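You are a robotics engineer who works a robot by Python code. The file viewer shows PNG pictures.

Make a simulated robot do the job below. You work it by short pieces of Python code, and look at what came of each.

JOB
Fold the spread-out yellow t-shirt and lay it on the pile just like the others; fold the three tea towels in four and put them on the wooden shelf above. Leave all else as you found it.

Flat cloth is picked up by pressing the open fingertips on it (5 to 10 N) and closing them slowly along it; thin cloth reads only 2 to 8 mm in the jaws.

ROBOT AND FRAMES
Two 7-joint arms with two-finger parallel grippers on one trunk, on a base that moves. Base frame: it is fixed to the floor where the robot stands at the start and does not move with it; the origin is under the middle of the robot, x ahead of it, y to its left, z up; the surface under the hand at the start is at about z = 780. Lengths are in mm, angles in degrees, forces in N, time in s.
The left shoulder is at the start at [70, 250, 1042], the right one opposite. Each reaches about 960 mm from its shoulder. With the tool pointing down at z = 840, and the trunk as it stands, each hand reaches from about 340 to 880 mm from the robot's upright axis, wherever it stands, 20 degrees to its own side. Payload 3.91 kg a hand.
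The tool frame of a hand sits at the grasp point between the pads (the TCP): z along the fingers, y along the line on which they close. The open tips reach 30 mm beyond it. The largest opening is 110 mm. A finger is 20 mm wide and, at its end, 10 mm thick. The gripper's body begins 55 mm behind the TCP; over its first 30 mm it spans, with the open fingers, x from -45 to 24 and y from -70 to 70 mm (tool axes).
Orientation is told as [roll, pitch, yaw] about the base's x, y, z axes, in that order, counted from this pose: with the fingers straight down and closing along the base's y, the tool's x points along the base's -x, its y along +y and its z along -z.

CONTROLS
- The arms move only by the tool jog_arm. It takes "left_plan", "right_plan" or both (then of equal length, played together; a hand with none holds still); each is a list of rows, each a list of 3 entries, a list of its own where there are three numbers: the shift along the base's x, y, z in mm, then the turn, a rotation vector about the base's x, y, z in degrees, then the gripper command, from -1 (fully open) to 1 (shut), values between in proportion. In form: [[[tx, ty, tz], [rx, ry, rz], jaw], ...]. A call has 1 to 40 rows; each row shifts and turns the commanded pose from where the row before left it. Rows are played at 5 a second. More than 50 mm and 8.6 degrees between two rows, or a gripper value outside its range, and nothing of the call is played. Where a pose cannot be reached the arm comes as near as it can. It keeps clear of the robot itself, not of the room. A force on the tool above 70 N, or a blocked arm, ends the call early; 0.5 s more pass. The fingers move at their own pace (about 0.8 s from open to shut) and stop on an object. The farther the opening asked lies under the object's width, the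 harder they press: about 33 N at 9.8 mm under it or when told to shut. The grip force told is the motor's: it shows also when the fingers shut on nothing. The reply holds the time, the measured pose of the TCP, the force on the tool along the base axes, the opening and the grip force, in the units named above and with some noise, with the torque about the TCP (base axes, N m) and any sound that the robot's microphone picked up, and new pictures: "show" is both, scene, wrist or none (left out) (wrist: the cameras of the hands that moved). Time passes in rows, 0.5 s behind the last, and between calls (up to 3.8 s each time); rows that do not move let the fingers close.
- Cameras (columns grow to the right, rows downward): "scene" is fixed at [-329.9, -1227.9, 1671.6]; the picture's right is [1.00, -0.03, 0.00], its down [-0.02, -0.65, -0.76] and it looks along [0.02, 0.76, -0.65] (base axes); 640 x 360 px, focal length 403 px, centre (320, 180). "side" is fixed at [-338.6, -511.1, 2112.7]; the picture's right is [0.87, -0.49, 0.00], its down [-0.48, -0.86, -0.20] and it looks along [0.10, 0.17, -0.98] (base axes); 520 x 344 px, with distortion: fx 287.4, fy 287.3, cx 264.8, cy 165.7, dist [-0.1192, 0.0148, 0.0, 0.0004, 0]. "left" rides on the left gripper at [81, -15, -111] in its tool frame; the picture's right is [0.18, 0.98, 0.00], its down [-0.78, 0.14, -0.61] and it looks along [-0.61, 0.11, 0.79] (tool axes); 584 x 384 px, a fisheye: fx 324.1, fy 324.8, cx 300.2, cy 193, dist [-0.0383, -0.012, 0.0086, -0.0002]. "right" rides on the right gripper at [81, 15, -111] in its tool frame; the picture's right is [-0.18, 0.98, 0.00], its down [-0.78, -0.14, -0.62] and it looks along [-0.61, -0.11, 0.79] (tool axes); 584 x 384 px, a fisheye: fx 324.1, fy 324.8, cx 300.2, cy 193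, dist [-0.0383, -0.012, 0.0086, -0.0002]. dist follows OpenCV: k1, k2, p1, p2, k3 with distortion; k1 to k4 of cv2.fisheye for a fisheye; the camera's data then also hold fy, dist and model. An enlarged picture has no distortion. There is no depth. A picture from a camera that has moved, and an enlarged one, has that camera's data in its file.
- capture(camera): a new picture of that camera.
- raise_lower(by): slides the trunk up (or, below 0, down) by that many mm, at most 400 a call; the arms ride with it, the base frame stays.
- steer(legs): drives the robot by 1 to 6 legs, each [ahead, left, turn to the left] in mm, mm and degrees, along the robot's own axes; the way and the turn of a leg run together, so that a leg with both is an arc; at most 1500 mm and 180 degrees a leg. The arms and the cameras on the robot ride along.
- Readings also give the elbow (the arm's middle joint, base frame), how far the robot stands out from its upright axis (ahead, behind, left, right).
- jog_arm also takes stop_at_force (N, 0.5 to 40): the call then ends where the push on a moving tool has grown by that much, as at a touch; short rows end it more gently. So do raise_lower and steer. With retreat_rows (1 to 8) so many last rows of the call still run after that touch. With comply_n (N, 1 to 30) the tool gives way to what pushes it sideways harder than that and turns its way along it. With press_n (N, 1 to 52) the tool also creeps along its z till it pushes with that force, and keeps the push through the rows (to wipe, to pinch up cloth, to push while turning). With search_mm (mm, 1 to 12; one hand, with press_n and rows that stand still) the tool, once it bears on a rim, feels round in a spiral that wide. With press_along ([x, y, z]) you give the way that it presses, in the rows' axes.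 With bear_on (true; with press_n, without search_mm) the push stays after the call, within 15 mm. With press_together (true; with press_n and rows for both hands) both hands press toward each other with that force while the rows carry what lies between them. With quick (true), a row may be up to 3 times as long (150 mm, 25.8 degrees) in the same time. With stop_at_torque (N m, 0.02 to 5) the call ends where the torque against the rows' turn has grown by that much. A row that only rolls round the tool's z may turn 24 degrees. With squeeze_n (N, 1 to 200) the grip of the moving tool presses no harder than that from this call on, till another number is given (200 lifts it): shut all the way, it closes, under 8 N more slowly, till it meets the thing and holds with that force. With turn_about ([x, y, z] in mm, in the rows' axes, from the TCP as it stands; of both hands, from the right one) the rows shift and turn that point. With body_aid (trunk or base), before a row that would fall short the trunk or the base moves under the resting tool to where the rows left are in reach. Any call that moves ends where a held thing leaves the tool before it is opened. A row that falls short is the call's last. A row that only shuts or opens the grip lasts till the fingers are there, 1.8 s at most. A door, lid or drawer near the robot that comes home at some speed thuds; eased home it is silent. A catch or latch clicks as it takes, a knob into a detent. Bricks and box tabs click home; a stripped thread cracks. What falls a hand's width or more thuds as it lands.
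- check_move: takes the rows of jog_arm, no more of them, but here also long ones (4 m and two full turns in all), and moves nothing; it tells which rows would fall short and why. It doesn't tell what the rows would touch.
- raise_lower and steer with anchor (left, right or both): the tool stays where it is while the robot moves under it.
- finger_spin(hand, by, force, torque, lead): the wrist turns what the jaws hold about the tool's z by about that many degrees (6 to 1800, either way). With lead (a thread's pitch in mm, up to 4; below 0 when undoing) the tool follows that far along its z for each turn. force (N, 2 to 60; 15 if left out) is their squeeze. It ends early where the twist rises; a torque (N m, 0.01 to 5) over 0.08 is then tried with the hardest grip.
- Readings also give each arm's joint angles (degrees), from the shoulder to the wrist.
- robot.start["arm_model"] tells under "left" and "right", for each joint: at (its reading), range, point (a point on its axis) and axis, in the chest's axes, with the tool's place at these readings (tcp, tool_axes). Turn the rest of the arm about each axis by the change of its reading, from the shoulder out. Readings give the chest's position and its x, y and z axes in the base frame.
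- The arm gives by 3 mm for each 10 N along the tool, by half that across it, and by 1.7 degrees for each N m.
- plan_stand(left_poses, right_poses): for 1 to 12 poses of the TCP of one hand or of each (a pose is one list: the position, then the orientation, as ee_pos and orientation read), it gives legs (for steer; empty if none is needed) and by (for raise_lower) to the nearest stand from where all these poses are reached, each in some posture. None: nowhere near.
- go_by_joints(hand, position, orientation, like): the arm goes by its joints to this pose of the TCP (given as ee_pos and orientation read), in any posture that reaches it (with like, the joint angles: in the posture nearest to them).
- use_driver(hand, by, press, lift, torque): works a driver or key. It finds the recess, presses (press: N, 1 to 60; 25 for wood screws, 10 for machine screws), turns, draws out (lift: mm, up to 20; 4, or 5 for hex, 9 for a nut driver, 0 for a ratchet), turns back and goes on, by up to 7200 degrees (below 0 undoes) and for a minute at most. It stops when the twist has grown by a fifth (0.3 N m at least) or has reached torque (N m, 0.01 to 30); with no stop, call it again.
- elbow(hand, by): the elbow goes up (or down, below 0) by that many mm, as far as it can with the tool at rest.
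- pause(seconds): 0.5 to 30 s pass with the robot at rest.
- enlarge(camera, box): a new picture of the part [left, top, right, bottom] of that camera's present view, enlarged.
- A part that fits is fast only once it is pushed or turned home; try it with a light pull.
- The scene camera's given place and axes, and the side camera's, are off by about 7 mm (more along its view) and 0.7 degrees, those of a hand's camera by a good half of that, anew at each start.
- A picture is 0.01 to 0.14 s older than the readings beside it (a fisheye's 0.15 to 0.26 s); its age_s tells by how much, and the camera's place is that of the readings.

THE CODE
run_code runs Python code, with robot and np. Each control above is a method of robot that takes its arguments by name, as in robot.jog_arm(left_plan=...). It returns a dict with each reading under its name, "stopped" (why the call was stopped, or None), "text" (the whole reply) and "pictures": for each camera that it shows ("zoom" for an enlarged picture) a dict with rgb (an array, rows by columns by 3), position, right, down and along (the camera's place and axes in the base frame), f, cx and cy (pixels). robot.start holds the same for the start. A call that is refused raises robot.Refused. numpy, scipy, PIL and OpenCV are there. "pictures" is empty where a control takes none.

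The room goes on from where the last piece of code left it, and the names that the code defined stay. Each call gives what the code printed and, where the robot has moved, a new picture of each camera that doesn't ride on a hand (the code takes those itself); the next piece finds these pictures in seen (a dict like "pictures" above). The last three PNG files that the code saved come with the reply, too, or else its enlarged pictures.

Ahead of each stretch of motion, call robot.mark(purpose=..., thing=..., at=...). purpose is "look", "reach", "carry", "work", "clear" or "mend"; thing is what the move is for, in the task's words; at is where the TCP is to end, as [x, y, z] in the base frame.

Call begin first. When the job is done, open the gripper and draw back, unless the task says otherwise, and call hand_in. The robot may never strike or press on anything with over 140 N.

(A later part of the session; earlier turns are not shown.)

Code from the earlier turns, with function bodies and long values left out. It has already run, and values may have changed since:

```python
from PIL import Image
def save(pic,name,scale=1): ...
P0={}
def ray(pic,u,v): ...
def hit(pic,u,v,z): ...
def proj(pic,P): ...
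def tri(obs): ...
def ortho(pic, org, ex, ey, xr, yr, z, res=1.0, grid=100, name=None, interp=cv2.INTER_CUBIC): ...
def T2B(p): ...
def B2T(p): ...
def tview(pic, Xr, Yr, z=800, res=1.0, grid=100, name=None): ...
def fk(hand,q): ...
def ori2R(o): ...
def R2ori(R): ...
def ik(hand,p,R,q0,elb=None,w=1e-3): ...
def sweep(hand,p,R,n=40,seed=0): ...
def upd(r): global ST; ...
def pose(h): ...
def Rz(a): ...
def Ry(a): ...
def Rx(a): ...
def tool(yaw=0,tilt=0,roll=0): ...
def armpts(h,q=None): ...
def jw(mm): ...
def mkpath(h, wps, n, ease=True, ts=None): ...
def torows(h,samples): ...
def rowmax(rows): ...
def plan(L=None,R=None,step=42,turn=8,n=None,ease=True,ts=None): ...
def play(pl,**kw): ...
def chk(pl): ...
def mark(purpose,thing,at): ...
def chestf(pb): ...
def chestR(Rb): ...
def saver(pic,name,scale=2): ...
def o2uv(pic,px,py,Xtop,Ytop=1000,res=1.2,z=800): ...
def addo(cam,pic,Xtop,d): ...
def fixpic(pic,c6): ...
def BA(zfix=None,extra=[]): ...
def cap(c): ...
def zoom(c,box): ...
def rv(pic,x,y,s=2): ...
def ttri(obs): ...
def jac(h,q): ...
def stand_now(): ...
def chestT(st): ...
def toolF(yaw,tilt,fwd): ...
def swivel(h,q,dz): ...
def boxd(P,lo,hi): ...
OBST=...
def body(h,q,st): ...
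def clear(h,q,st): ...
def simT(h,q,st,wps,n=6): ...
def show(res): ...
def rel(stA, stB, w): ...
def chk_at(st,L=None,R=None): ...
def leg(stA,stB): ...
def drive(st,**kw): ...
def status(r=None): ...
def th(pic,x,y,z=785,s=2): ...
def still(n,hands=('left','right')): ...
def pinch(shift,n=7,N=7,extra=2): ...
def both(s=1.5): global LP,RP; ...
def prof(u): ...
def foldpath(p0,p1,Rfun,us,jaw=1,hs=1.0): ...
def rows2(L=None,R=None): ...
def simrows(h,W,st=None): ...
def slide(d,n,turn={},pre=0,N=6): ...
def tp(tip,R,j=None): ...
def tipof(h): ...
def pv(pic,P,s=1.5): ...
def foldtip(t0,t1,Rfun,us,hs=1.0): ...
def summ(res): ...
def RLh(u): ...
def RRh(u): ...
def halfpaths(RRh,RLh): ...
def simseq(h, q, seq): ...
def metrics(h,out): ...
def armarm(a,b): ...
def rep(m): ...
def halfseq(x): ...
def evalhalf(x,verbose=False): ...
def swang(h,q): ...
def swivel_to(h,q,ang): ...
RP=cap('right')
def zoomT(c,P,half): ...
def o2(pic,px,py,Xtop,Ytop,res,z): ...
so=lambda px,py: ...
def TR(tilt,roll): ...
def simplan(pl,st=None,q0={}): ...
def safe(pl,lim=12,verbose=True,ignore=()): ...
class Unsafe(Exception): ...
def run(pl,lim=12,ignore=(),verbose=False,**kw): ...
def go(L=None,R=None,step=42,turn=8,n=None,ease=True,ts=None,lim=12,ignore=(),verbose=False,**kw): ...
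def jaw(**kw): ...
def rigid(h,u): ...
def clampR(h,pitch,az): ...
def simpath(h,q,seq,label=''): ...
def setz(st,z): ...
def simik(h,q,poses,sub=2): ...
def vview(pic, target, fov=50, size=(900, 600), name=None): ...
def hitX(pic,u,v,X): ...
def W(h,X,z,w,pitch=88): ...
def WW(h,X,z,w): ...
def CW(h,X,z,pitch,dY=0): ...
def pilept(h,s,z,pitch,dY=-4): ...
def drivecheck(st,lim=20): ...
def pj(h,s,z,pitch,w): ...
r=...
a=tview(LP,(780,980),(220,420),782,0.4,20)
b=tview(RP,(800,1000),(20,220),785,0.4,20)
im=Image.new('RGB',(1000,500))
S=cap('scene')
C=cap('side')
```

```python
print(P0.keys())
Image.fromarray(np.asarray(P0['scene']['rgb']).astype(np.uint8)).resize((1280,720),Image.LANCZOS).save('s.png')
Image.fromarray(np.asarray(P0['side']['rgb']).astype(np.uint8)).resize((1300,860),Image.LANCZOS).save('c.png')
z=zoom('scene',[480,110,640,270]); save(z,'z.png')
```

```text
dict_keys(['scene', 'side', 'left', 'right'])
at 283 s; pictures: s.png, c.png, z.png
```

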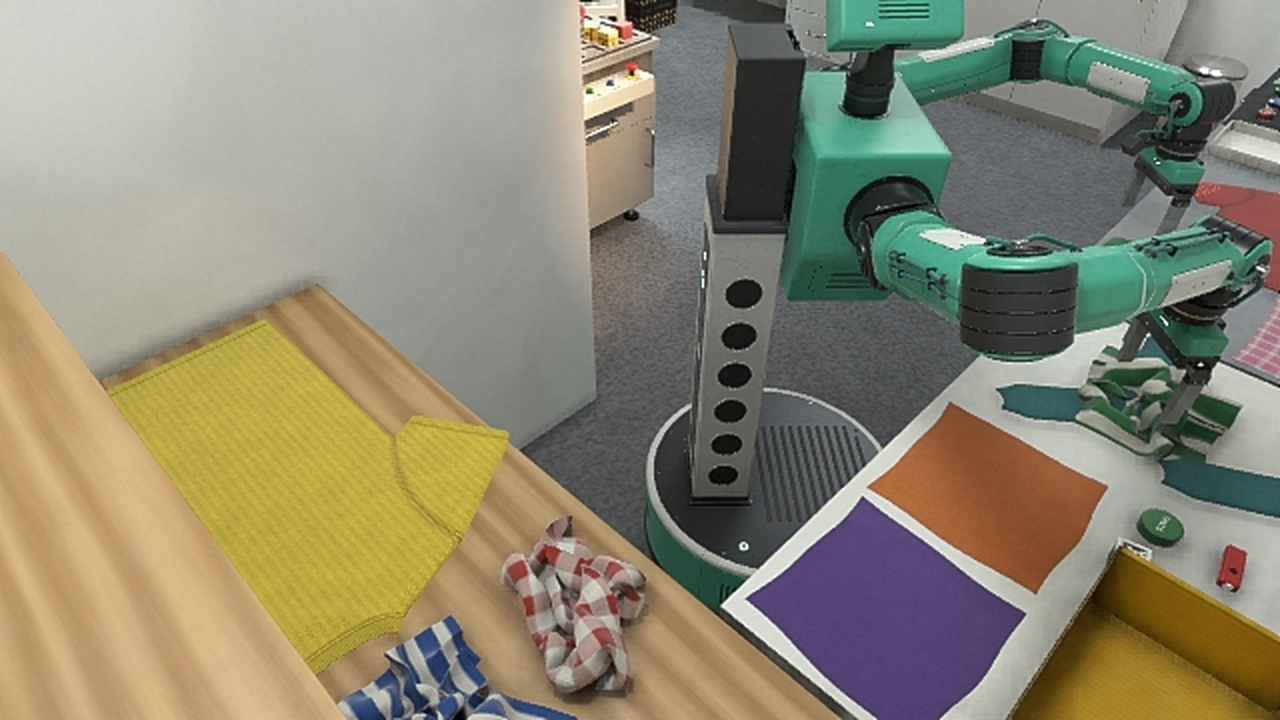

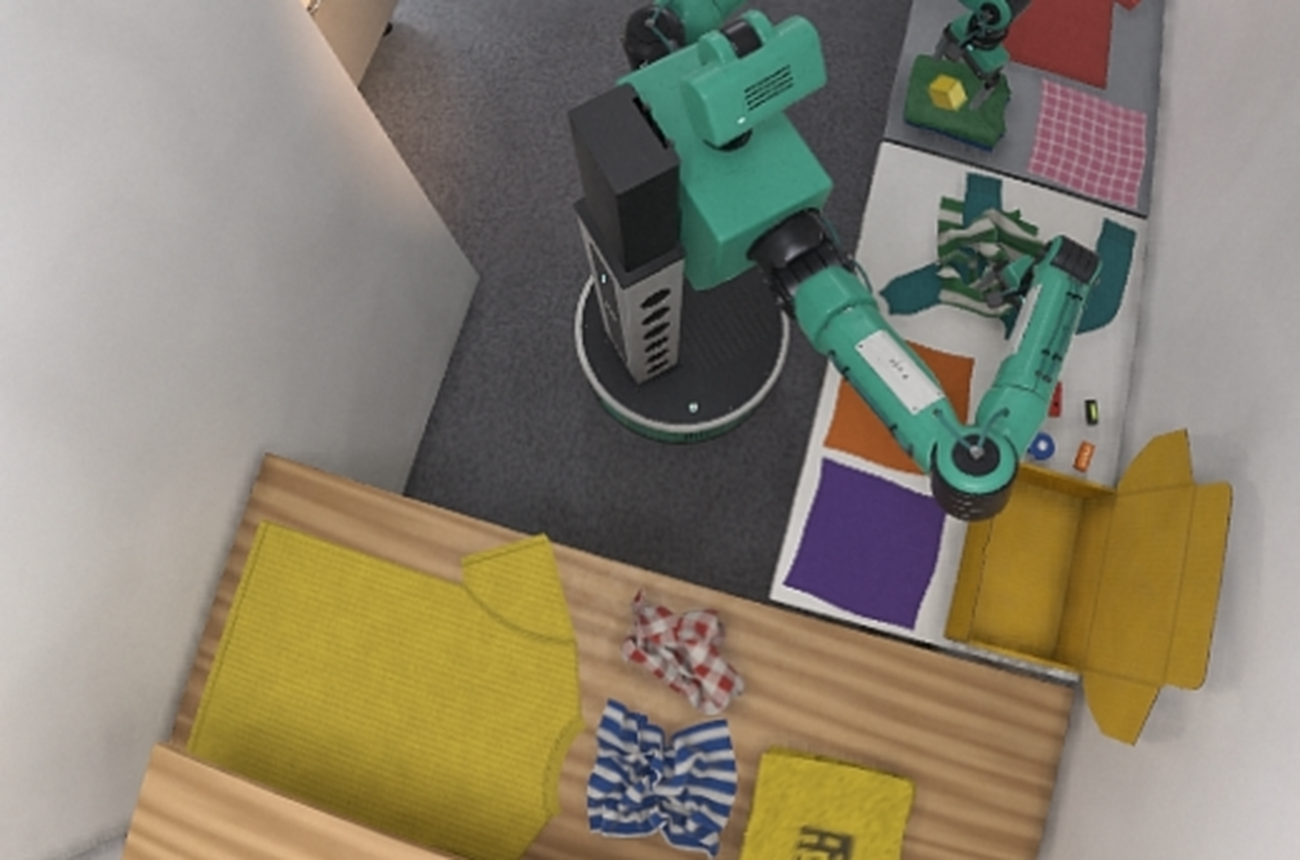

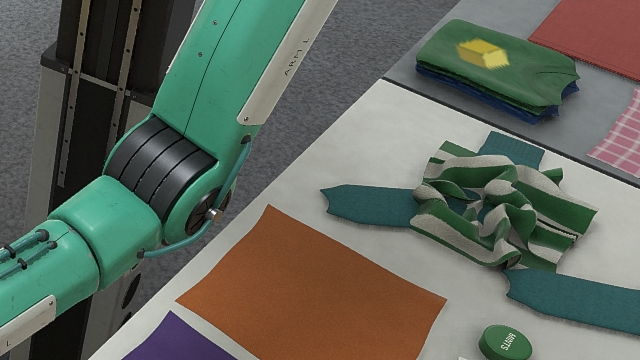

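```python
mark('reach','blue striped tea towel',[867,309,812])
go(L=[tp([867,309,789],tool(-16,8))],R=[tp([889,126.5,793],tool(43,8))],n=3)
r=play(still(5),press_n=7,press_along=[0,0,-1]); status(r); print(tipof('left'),tipof('right'))
r=pinch({'left':[0,0,0],'right':[0,0,0]},n=6); status(r); print(tipof('left'),tipof('right'))
both()
```

```text
stopped: None
t 285.5 stand [295.2, 150.8, 9.9, 1472.4]
left p [862.9 310.1 813.8] z [0.14, -0.04, -0.99] y [0.28, 0.96, 0.0] w 26.9 gf 0.0 F [-1.6  0.4  8.2] elb [484, 375, 1109] q [20, -8, -17, 55, 0, -68, -7]
right p [886.1 124.  817.7] z [0.11, 0.09, -0.99] y [-0.68, 0.73, -0.01] w 27.4 gf 0.1 F [-0.3 -1.3  6.3] elb [561, -83, 1103] q [20, 5, -29, 62, 15, -70, -11]
[867.1 308.9 784.1] [889.3 126.6 788. ]
stopped: None
t 293.1 stand [295.2, 150.8, 9.9, 1472.3]
left p [864.  310.1 813.9] z [0.13, -0.04, -0.99] y [0.28, 0.96, -0.0] w 0.0 gf 25.9 F [0.3 1.1 7.1] elb [486, 375, 1109] q [20, -8, -17, 54, 0, -68, -7]
right p [886.3 124.5 817.6] z [0.11, 0.09, -0.99] y [-0.68, 0.73, -0.01] w 2.3 gf 33.1 F [ 0.6 -0.3  7.9] elb [561, -83, 1103] q [20, 5, -29, 62, 15, -70, -10]
[868.  308.9 784.2] [889.5 127.1 787.9]
at 293 s; pictures: scene, side, l.png, r.png
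```

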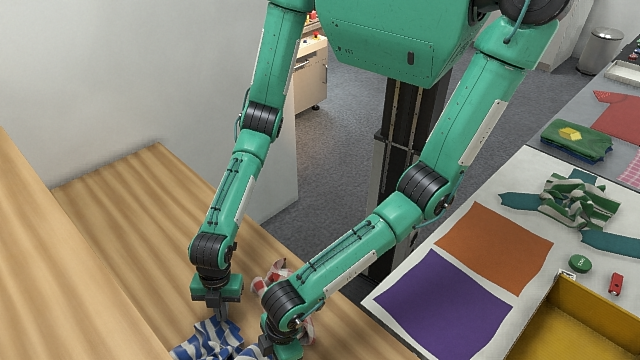

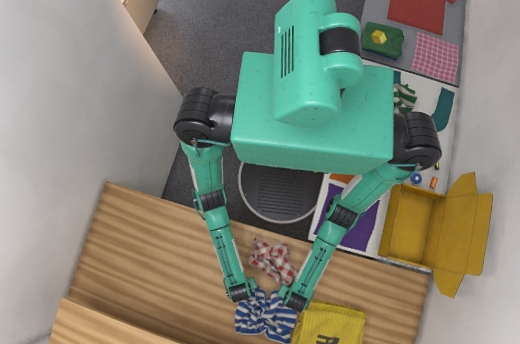

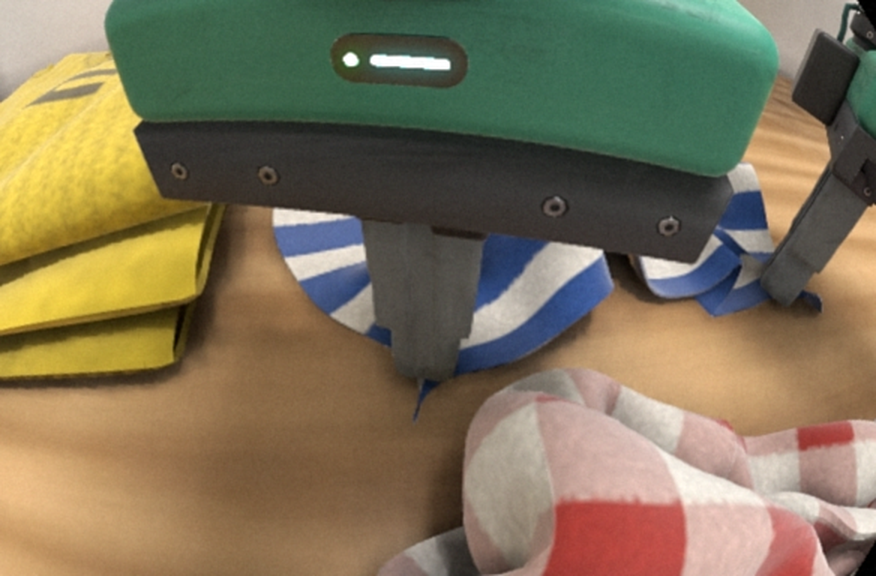

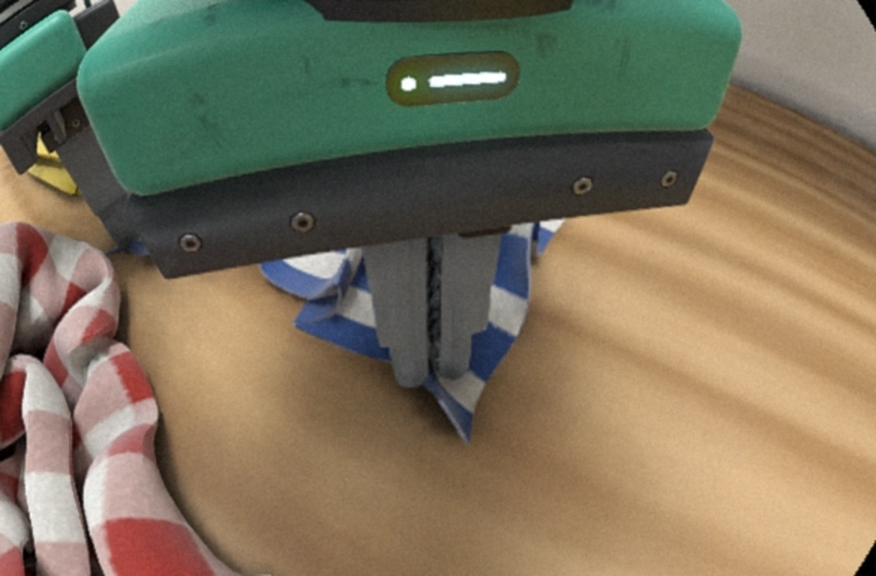

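```python
mark('carry','blue striped tea towel',[885,290,900])
r=go(L=[tp([875,300,860],tool(-25,12))],R=[tp([885,95,860],tool(43,12))],n=4); status(r)
both()
```

```text
stopped: None
t 294.3 stand [295.2, 150.8, 9.9, 1472.2]
left p [868.1 302.1 886. ] z [0.19, -0.09, -0.98] y [0.42, 0.91, -0.0] w 0.0 gf 26.0 F [ 0.2  0.1 -0.3] elb [466, 384, 1100] q [18, -6, -19, 70, 3, -77, -15]
right p [879.5  90.  886. ] z [0.15, 0.14, -0.98] y [-0.68, 0.73, 0.0] w 2.3 gf 33.2 F [ 0.6 -0.3 -0.2] elb [533, -133, 1096] q [14, 12, -26, 81, 18, -78, -10]
at 295 s; pictures: scene, side, l.png, r.png
```

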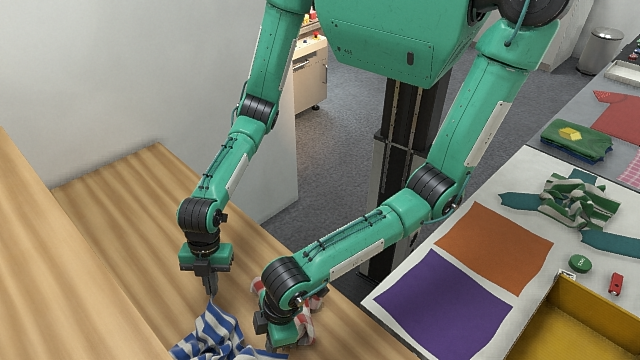

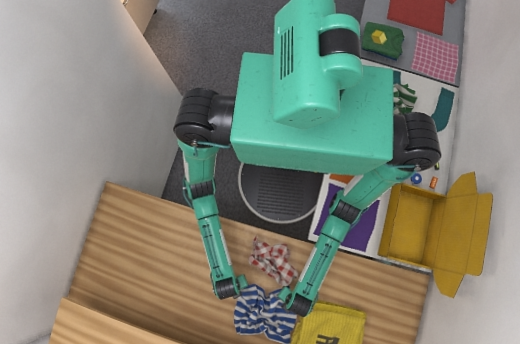

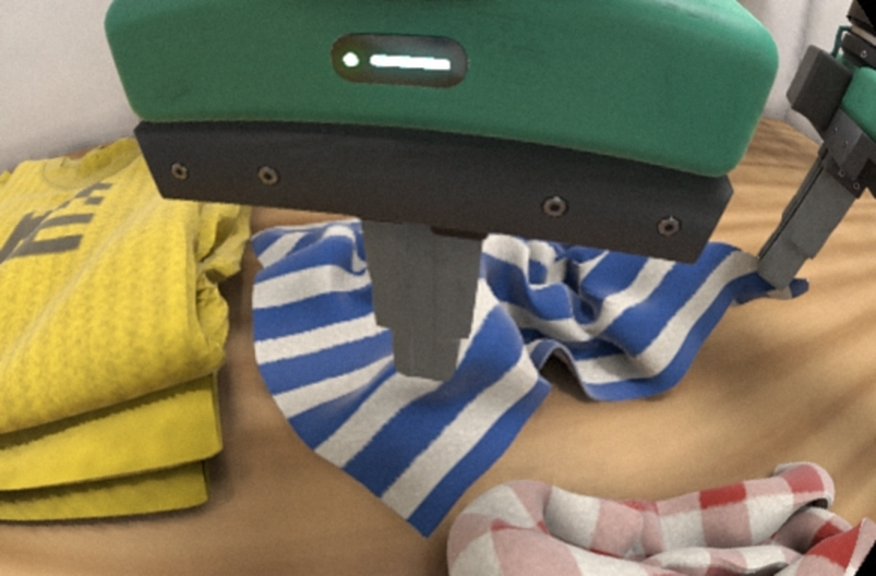

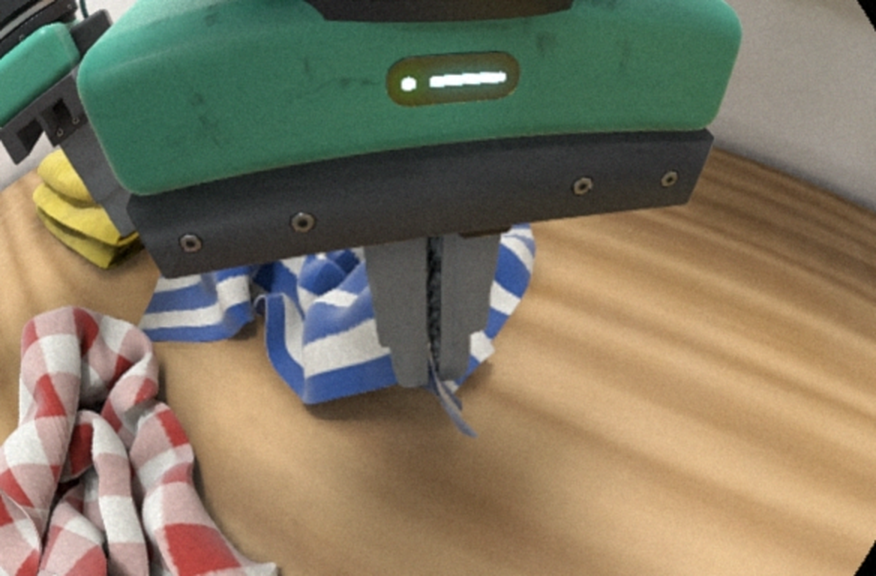

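```python
print(th(LP,428,536,783,1.5), th(LP,315,446,783,1.5), th(LP,520,430,783,1.5))
tview(LP,(800,1000),(220,420),783,0.4,20,'a.png')
```

```text
[835.7 307.1 783. ] [890.1 346.4 783. ] [876.5 250.3 783. ]
at 295 s; pictures: a.png
```

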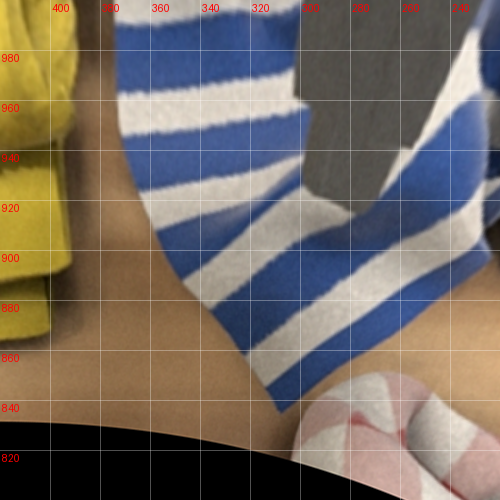

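```python
mark('mend','blue striped tea towel',[868,302,812])
go(L=[tp([868,302,815],tool(-10,4),jw(36)),tp([868,302,787],tool(-10,3),jw(36))],n=5)
r=play(still(4,('left',)),press_n=8,press_along=[0,0,-1]); status(r); print(tipof('left')); print([k for k in r if 'torq' in k]); print({k:r[k] for k in r if 'torq' in k})
both()
```

```text
stopped: None
t 296.9 stand [295.2, 150.8, 9.9, 1472.4]
left p [867.3 302.1 813.4] z [0.05, -0.01, -1.0] y [0.17, 0.99, 0.0] w 35.9 gf 0.0 F [-2.3 -1.2  9.5] elb [510, 368, 1123] q [24, -10, -18, 48, -1, -72, 1]
right p [879.3  89.7 885.8] z [0.15, 0.14, -0.98] y [-0.68, 0.73, -0.0] w 2.3 gf 33.0 F [-0.1 -0.4 -0.3] elb [534, -132, 1096] q [15, 11, -26, 81, 18, -78, -10]
[868.7 301.9 783.4]
['left_ft_torque', 'right_ft_torque']
{'left_ft_torque': [0.06, -0.13, 0.03], 'right_ft_torque': [-0.05, -0.03, 0.01]}
at 297 s; pictures: scene, side, l.png, r.png
```

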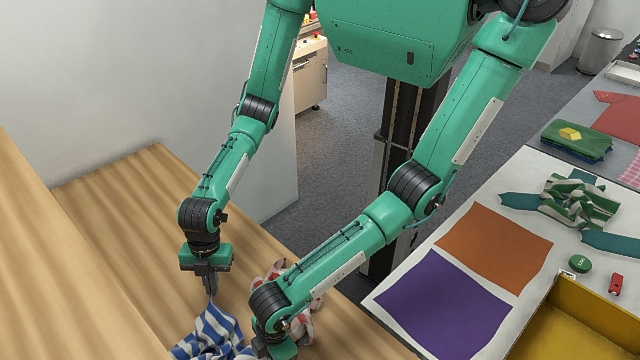

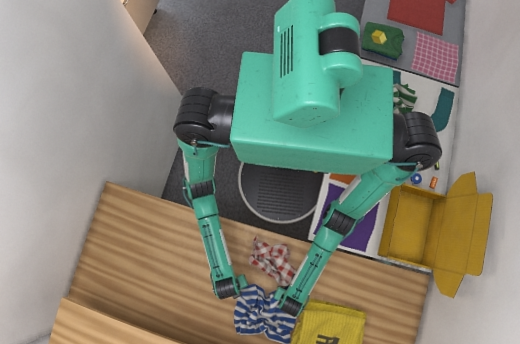

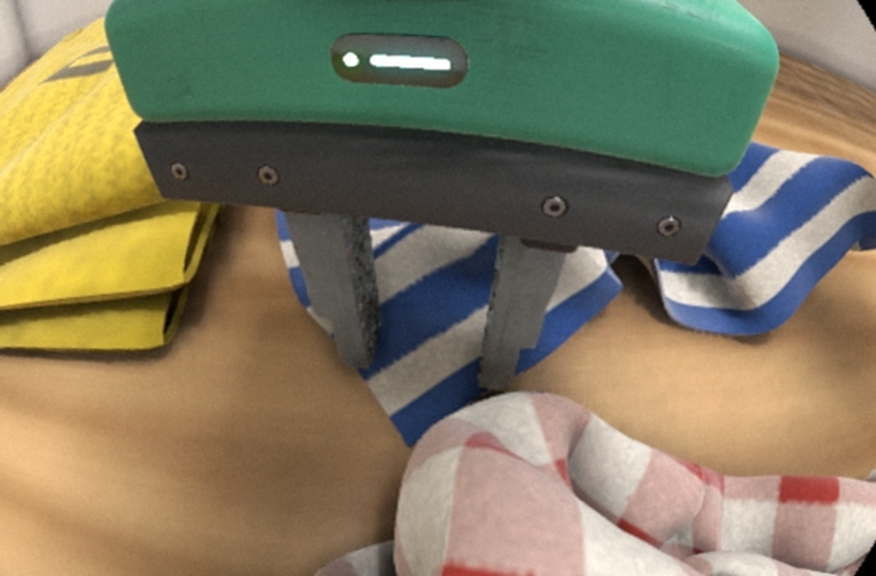

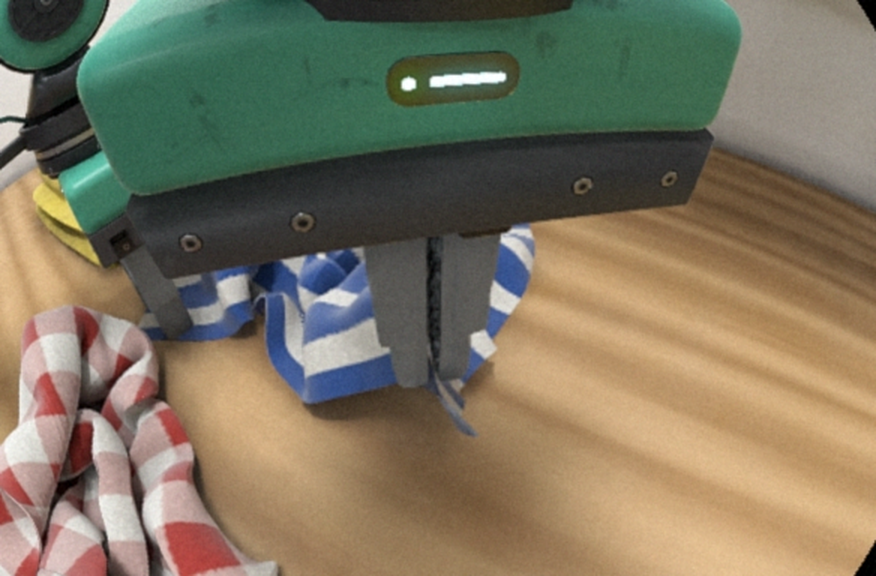

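```python
r=pinch({'left':[0,0,0]},n=7,N=8,extra=1); status(r); print(tipof('left'),r['left_ft_torque'])
both()
```

```text
stopped: None
t 304.5 stand [295.2, 150.8, 9.9, 1472.4]
left p [867.9 301.8 813.6] z [0.05, -0.0, -1.0] y [0.17, 0.99, 0.01] w 0.0 gf 2.5 F [-1.1  0.1  8.9] elb [511, 368, 1123] q [24, -10, -18, 48, -2, -72, 1]
right p [879.3  89.8 886. ] z [0.15, 0.14, -0.98] y [-0.68, 0.73, -0.0] w 2.3 gf 32.7 F [ 0.3 -0.3 -0.2] elb [533, -133, 1096] q [15, 11, -26, 81, 18, -78, -10]
[869.4 301.7 783.6] [0.02, -0.07, 0.01]
at 305 s; pictures: scene, side, l.png, r.png
```

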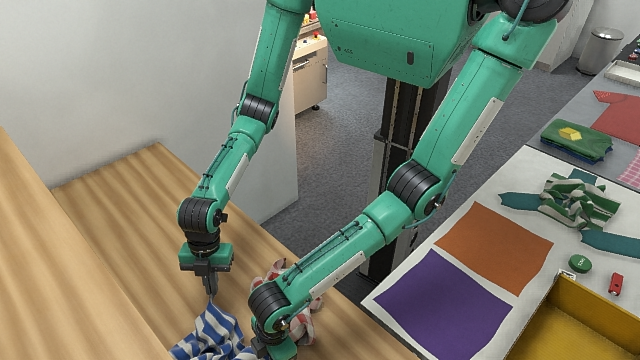

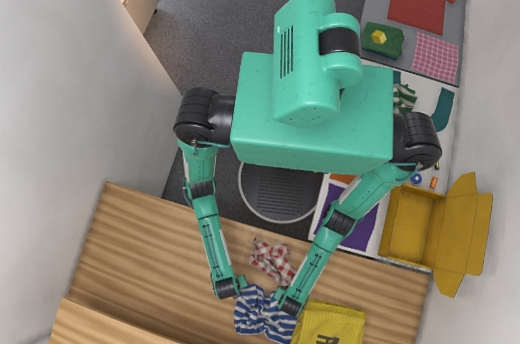

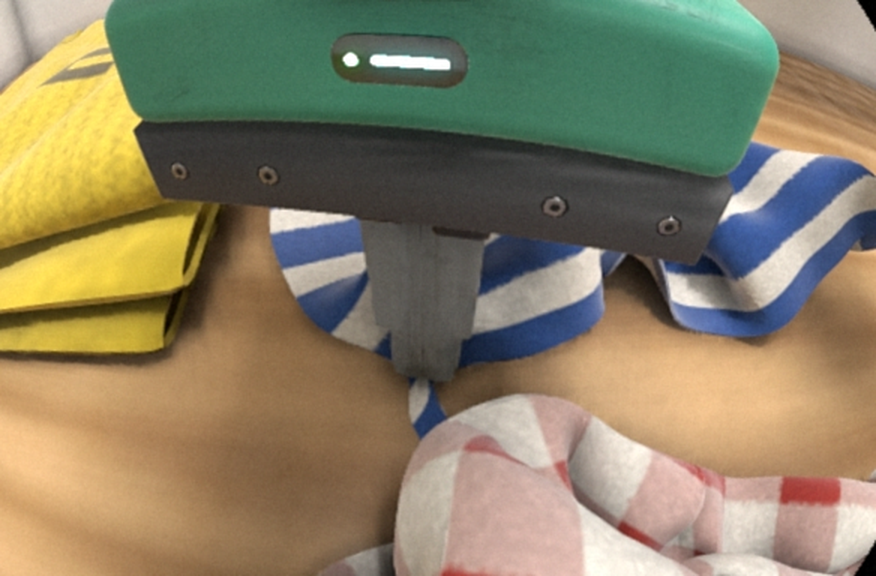

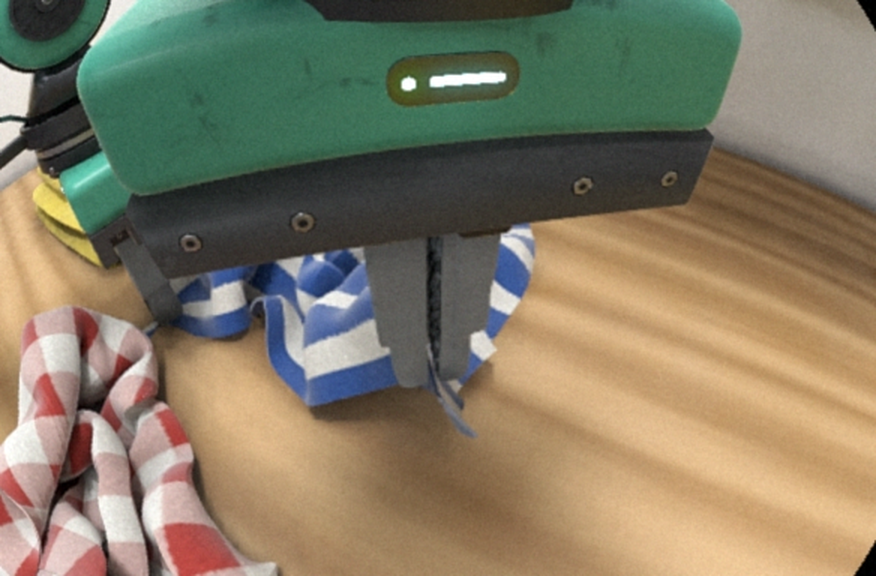

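```python
r=upd(robot.pause(seconds=0.5)); status(r)
z=zoom('left',[250,80,370,180]); saver(z,'zl.png') if False else Image.fromarray(np.asarray(z['rgb']).astype(np.uint8)[::-1,::-1]).save('zl.png')
z=zoom('right',[420,130,540,220]); Image.fromarray(np.asarray(z['rgb']).astype(np.uint8)[::-1,::-1]).save('zr.png')
z=zoom('right',[240,70,360,170]); Image.fromarray(np.asarray(z['rgb']).astype(np.uint8)[::-1,::-1]).save('zr2.png')
```

```text
stopped: None
t 305.0 stand [295.2, 150.8, 9.9, 1472.3]
left p [867.9 301.8 813.6] z [0.05, -0.0, -1.0] y [0.17, 0.99, 0.01] w 0.0 gf 3.4 F [-1.2  0.   8.6] elb [511, 368, 1123] q [24, -10, -18, 48, -2, -72, 1]
right p [879.4  89.8 885.8] z [0.15, 0.14, -0.98] y [-0.68, 0.73, -0.0] w 2.3 gf 33.1 F [ 0.4 -0.1 -0.2] elb [534, -132, 1096] q [15, 11, -26, 81, 18, -78, -10]
at 305 s; pictures: scene, side, zl.png, zr.png, zr2.png
```

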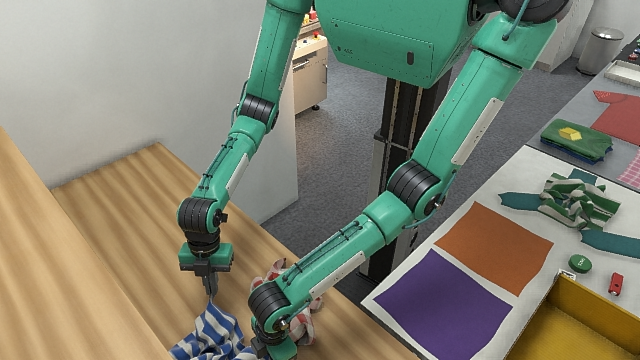

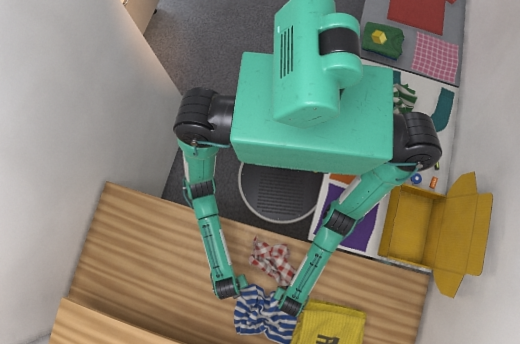

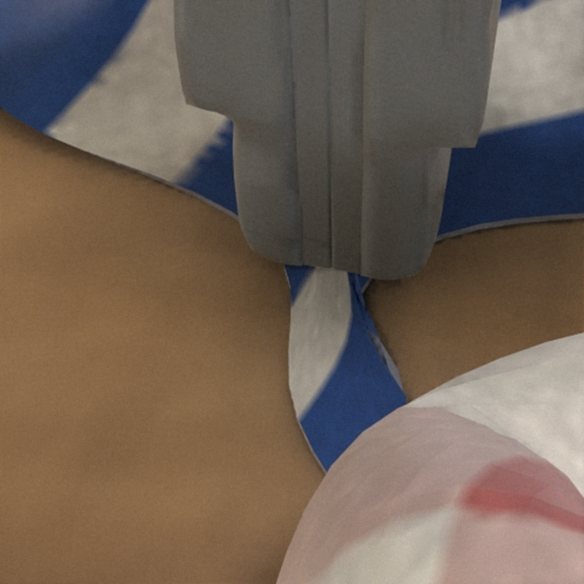

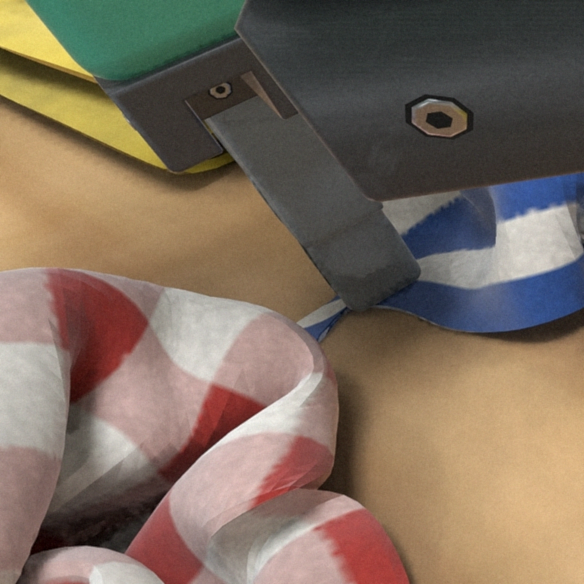

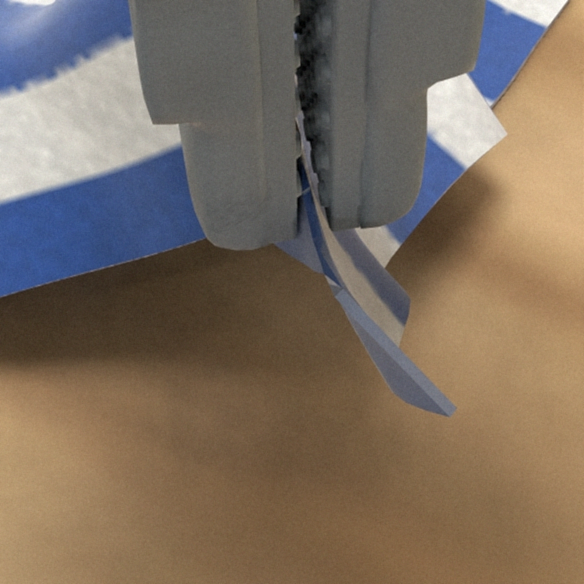

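```python
mark('mend','blue striped tea towel',[863,290,812])
r=go(L=[tp([868,300,800],tool(-5,4),jw(15)),tp([863,291,818],tool(36,3),jw(42))],n=7); status(r)
both(); tview(LP,(800,1000),(220,420),783,0.4,20,'a.png')
```

```text
Traceback (most recent call last):
  File "code105", line 2, in <module>
    r=go(L=[tp([868,300,800],tool(-5,4),jw(15)),tp([863,291,818],tool(36,3),jw(42))],n=7); status(r)
  File "code58", line 28, in go
    return run(plan(L,R,step,turn,n,ease,ts),lim,ignore,verbose,**kw)
  File "code58", line 24, in run
    r=play(pl,**kw)
  File "code6", line 63, in play
    r=upd(robot.jog_arm(**part,**kw))
          ~~~~~~~~~~~~~^^^^^^^^^^^^^
Refused: row 3 steps farther than a row can; nothing moved
at 305 s; pictures: scene, side
```

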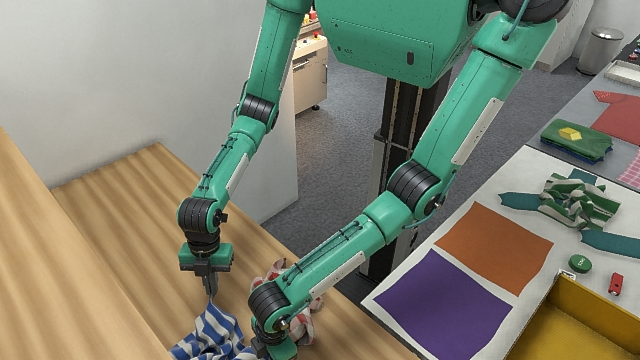

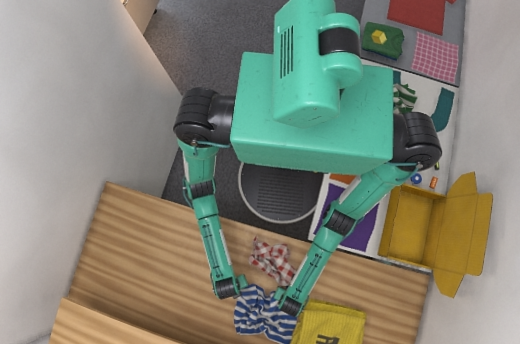

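```python
r=go(L=[tp([868,300,803],tool(-3,4),jw(15)),tp([863,291,818],tool(36,3),jw(42))]); status(r)
both(); tview(LP,(800,1000),(220,420),783,0.4,20,'a.png')
```

```text
stopped: None
t 307.1 stand [295.2, 150.8, 9.9, 1472.6]
left p [861.1 290.8 844.5] z [0.05, 0.03, -1.0] y [-0.59, 0.81, 0.0] w 41.0 gf 0.0 F [ 0.1 -0.2 -0.2] elb [495, 366, 1115] q [22, -10, -21, 57, -3, -78, 50]
right p [879.8  89.9 885.5] z [0.15, 0.14, -0.98] y [-0.68, 0.73, -0.0] w 2.3 gf 32.7 F [ 0.1  0.  -0.5] elb [533, -133, 1096] q [14, 11, -26, 81, 18, -78, -10]
at 307 s; pictures: scene, side, l.png, r.png, a.png
```

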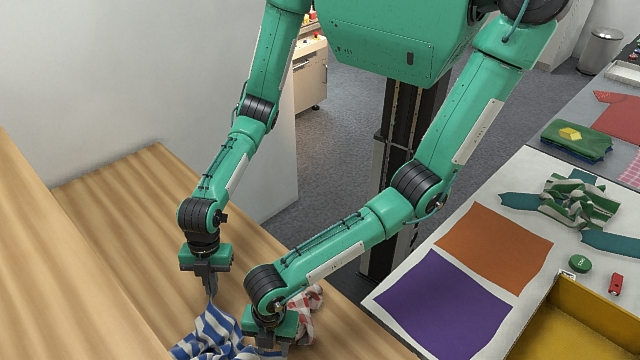

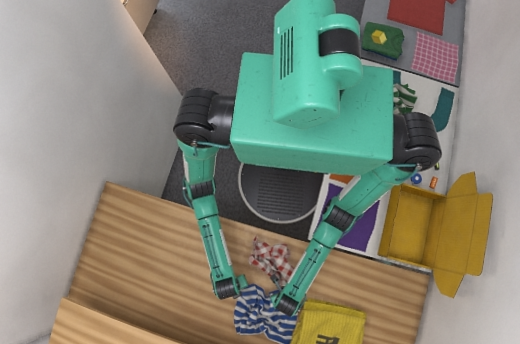

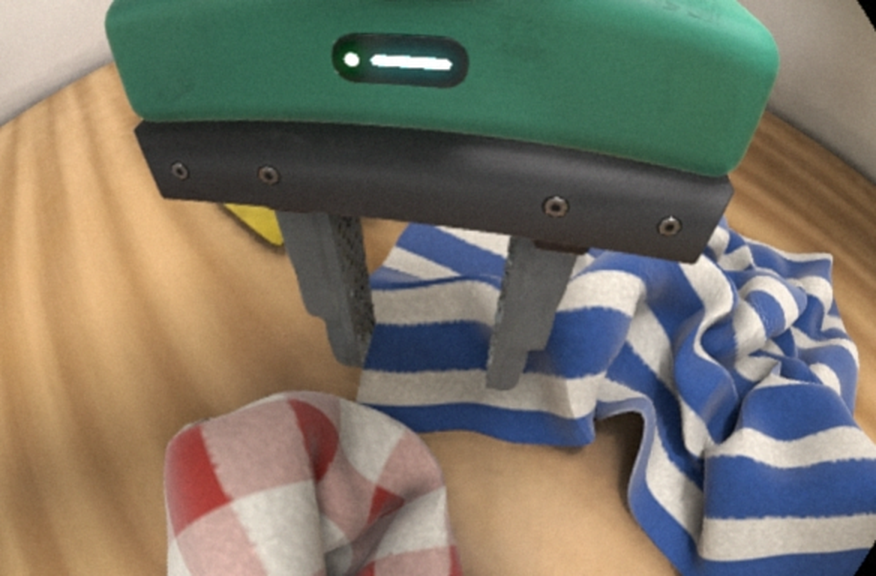

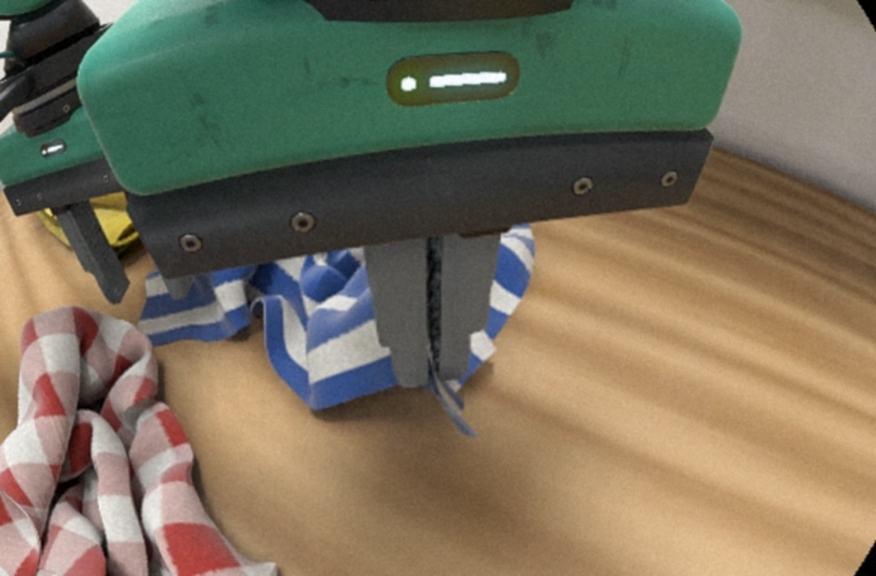

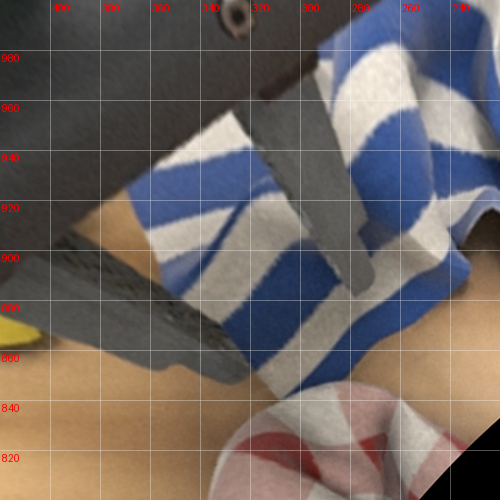

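```python
go(L=[tp([867.5,283,800],tool(39,3),jw(52)),tp([867.5,283,786],tool(39,2),jw(52))],n=3)
r=play(still(4,('left',)),press_n=7,press_along=[0,0,-1]); status(r); print(tipof('left'),B2T(r['left_ft_torque']))
LP0=cap('left')
r=pinch({'left':[0,0,0]},n=6,N=7,extra=1); status(r); print(tipof('left'),r['left_ft_torque'])
both(); saver(LP0,'l0.png')
```

```text
stopped: None
t 309.1 stand [295.2, 150.8, 9.9, 1472.4]
left p [866.2 282.2 813.3] z [0.03, 0.02, -1.0] y [-0.63, 0.78, -0.0] w 52.0 gf 0.2 F [-0.3  0.7  6.3] elb [522, 373, 1128] q [26, -9, -26, 46, 2, -72, 55]
right p [879.6  89.9 885.5] z [0.15, 0.14, -0.98] y [-0.68, 0.73, -0.0] w 2.3 gf 33.5 F [ 0.2 -0.3 -0.1] elb [533, -133, 1096] q [15, 11, -26, 81, 18, -78, -10]
[867.  282.8 783.3] [-0.  0.  0.]
stopped: None
t 312.1 stand [295.2, 150.8, 9.9, 1472.4]
left p [866.4 281.6 813.3] z [0.03, 0.02, -1.0] y [-0.63, 0.78, -0.0] w 10.9 gf 29.5 F [0.1 0.4 6.4] elb [522, 373, 1128] q [26, -9, -26, 46, 3, -72, 55]
right p [879.6  89.9 885.8] z [0.15, 0.14, -0.98] y [-0.68, 0.73, -0.0] w 2.3 gf 33.1 F [ 0.1 -0.4  0. ] elb [533, -133, 1096] q [14, 11, -26, 81, 18, -78, -10]
[867.1 282.1 783.3] [0.0, 0.0, 0.03]
at 312 s; pictures: scene, side, l.png, r.png, l0.png
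```

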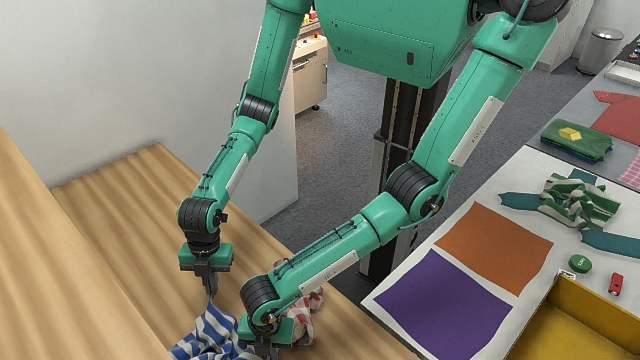

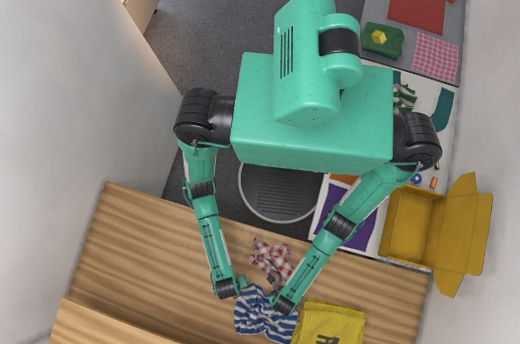

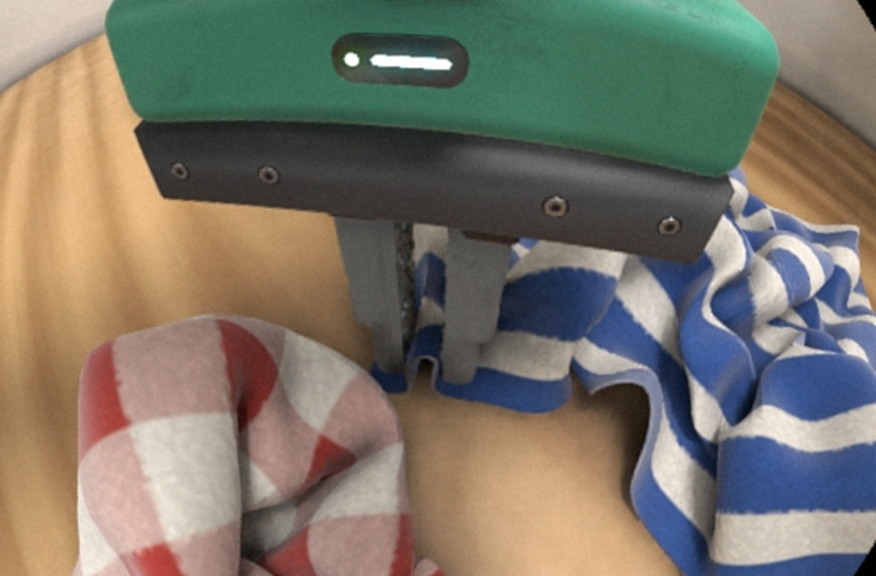

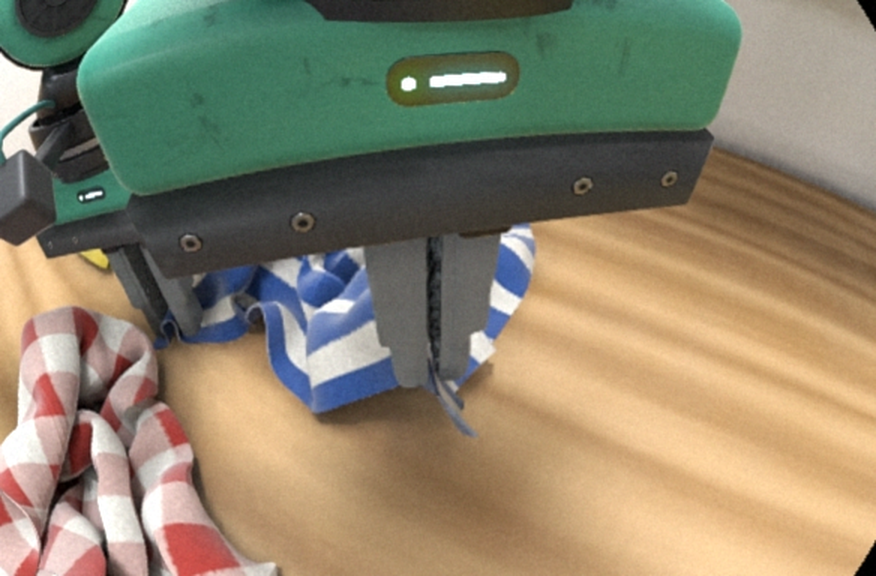

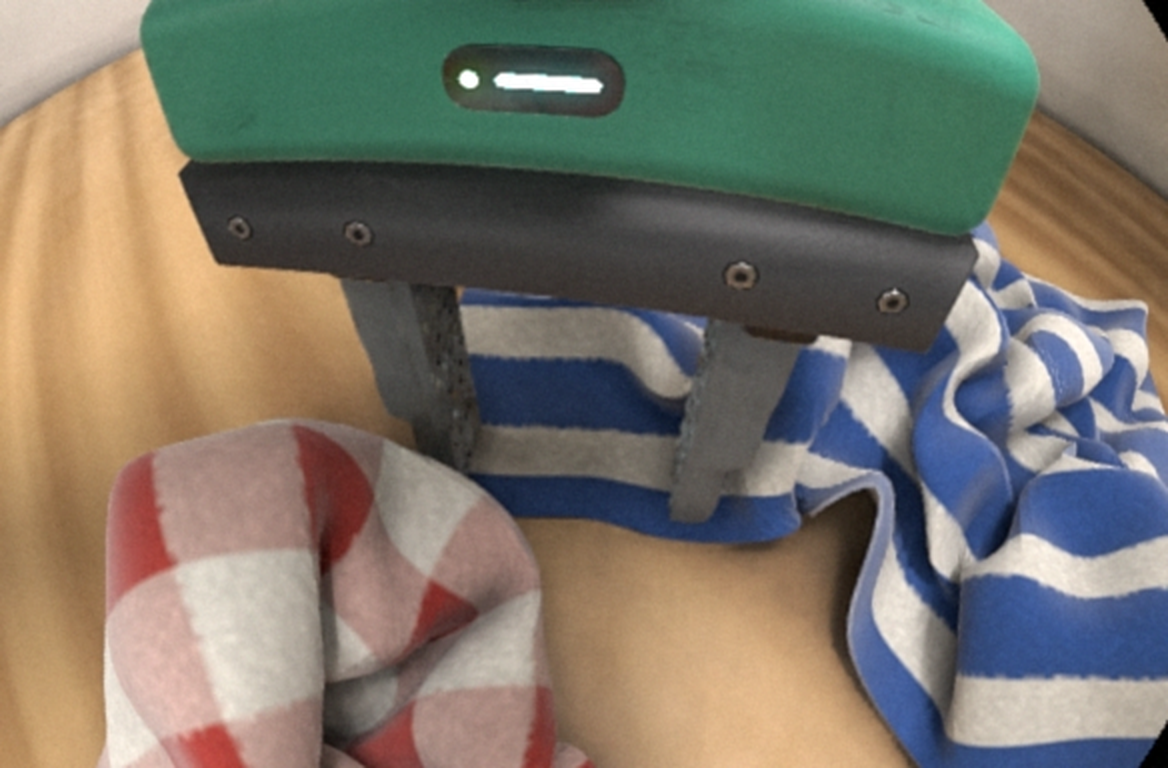

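```python
r=upd(robot.pause(seconds=0.5)); status(r)
if r['left_gripper_opening' if 'left_gripper_opening' in r else [k for k in r if k.startswith('left') and ('open' in k or 'width' in k)][0]]>6:
    r=jaw(left=1); status(r)
both()
```

```text
stopped: None
t 312.6 stand [295.2, 150.8, 9.9, 1472.4]
left p [866.4 281.6 813.3] z [0.03, 0.02, -1.0] y [-0.63, 0.78, -0.0] w 10.9 gf 29.6 F [0.1 0.4 6.6] elb [522, 373, 1128] q [26, -9, -26, 46, 3, -72, 55]
right p [879.5  89.9 885.7] z [0.15, 0.14, -0.98] y [-0.68, 0.73, -0.0] w 2.3 gf 32.9 F [ 0.2 -0.3 -0.1] elb [533, -133, 1096] q [14, 11, -26, 81, 18, -78, -10]
stopped: None
t 312.9 stand [295.2, 150.8, 9.9, 1472.4]
left p [866.4 281.6 813.3] z [0.03, 0.02, -1.0] y [-0.63, 0.78, -0.0] w 10.9 gf 29.9 F [0.1 0.4 6.4] elb [522, 373, 1128] q [26, -9, -26, 46, 3, -72, 55]
right p [879.6  89.8 885.7] z [0.15, 0.14, -0.98] y [-0.68, 0.73, -0.0] w 2.3 gf 32.0 F [ 0.3 -0.3 -0.1] elb [533, -133, 1096] q [14, 11, -26, 81, 18, -78, -10]
at 313 s; pictures: scene, side, l.png, r.png
```

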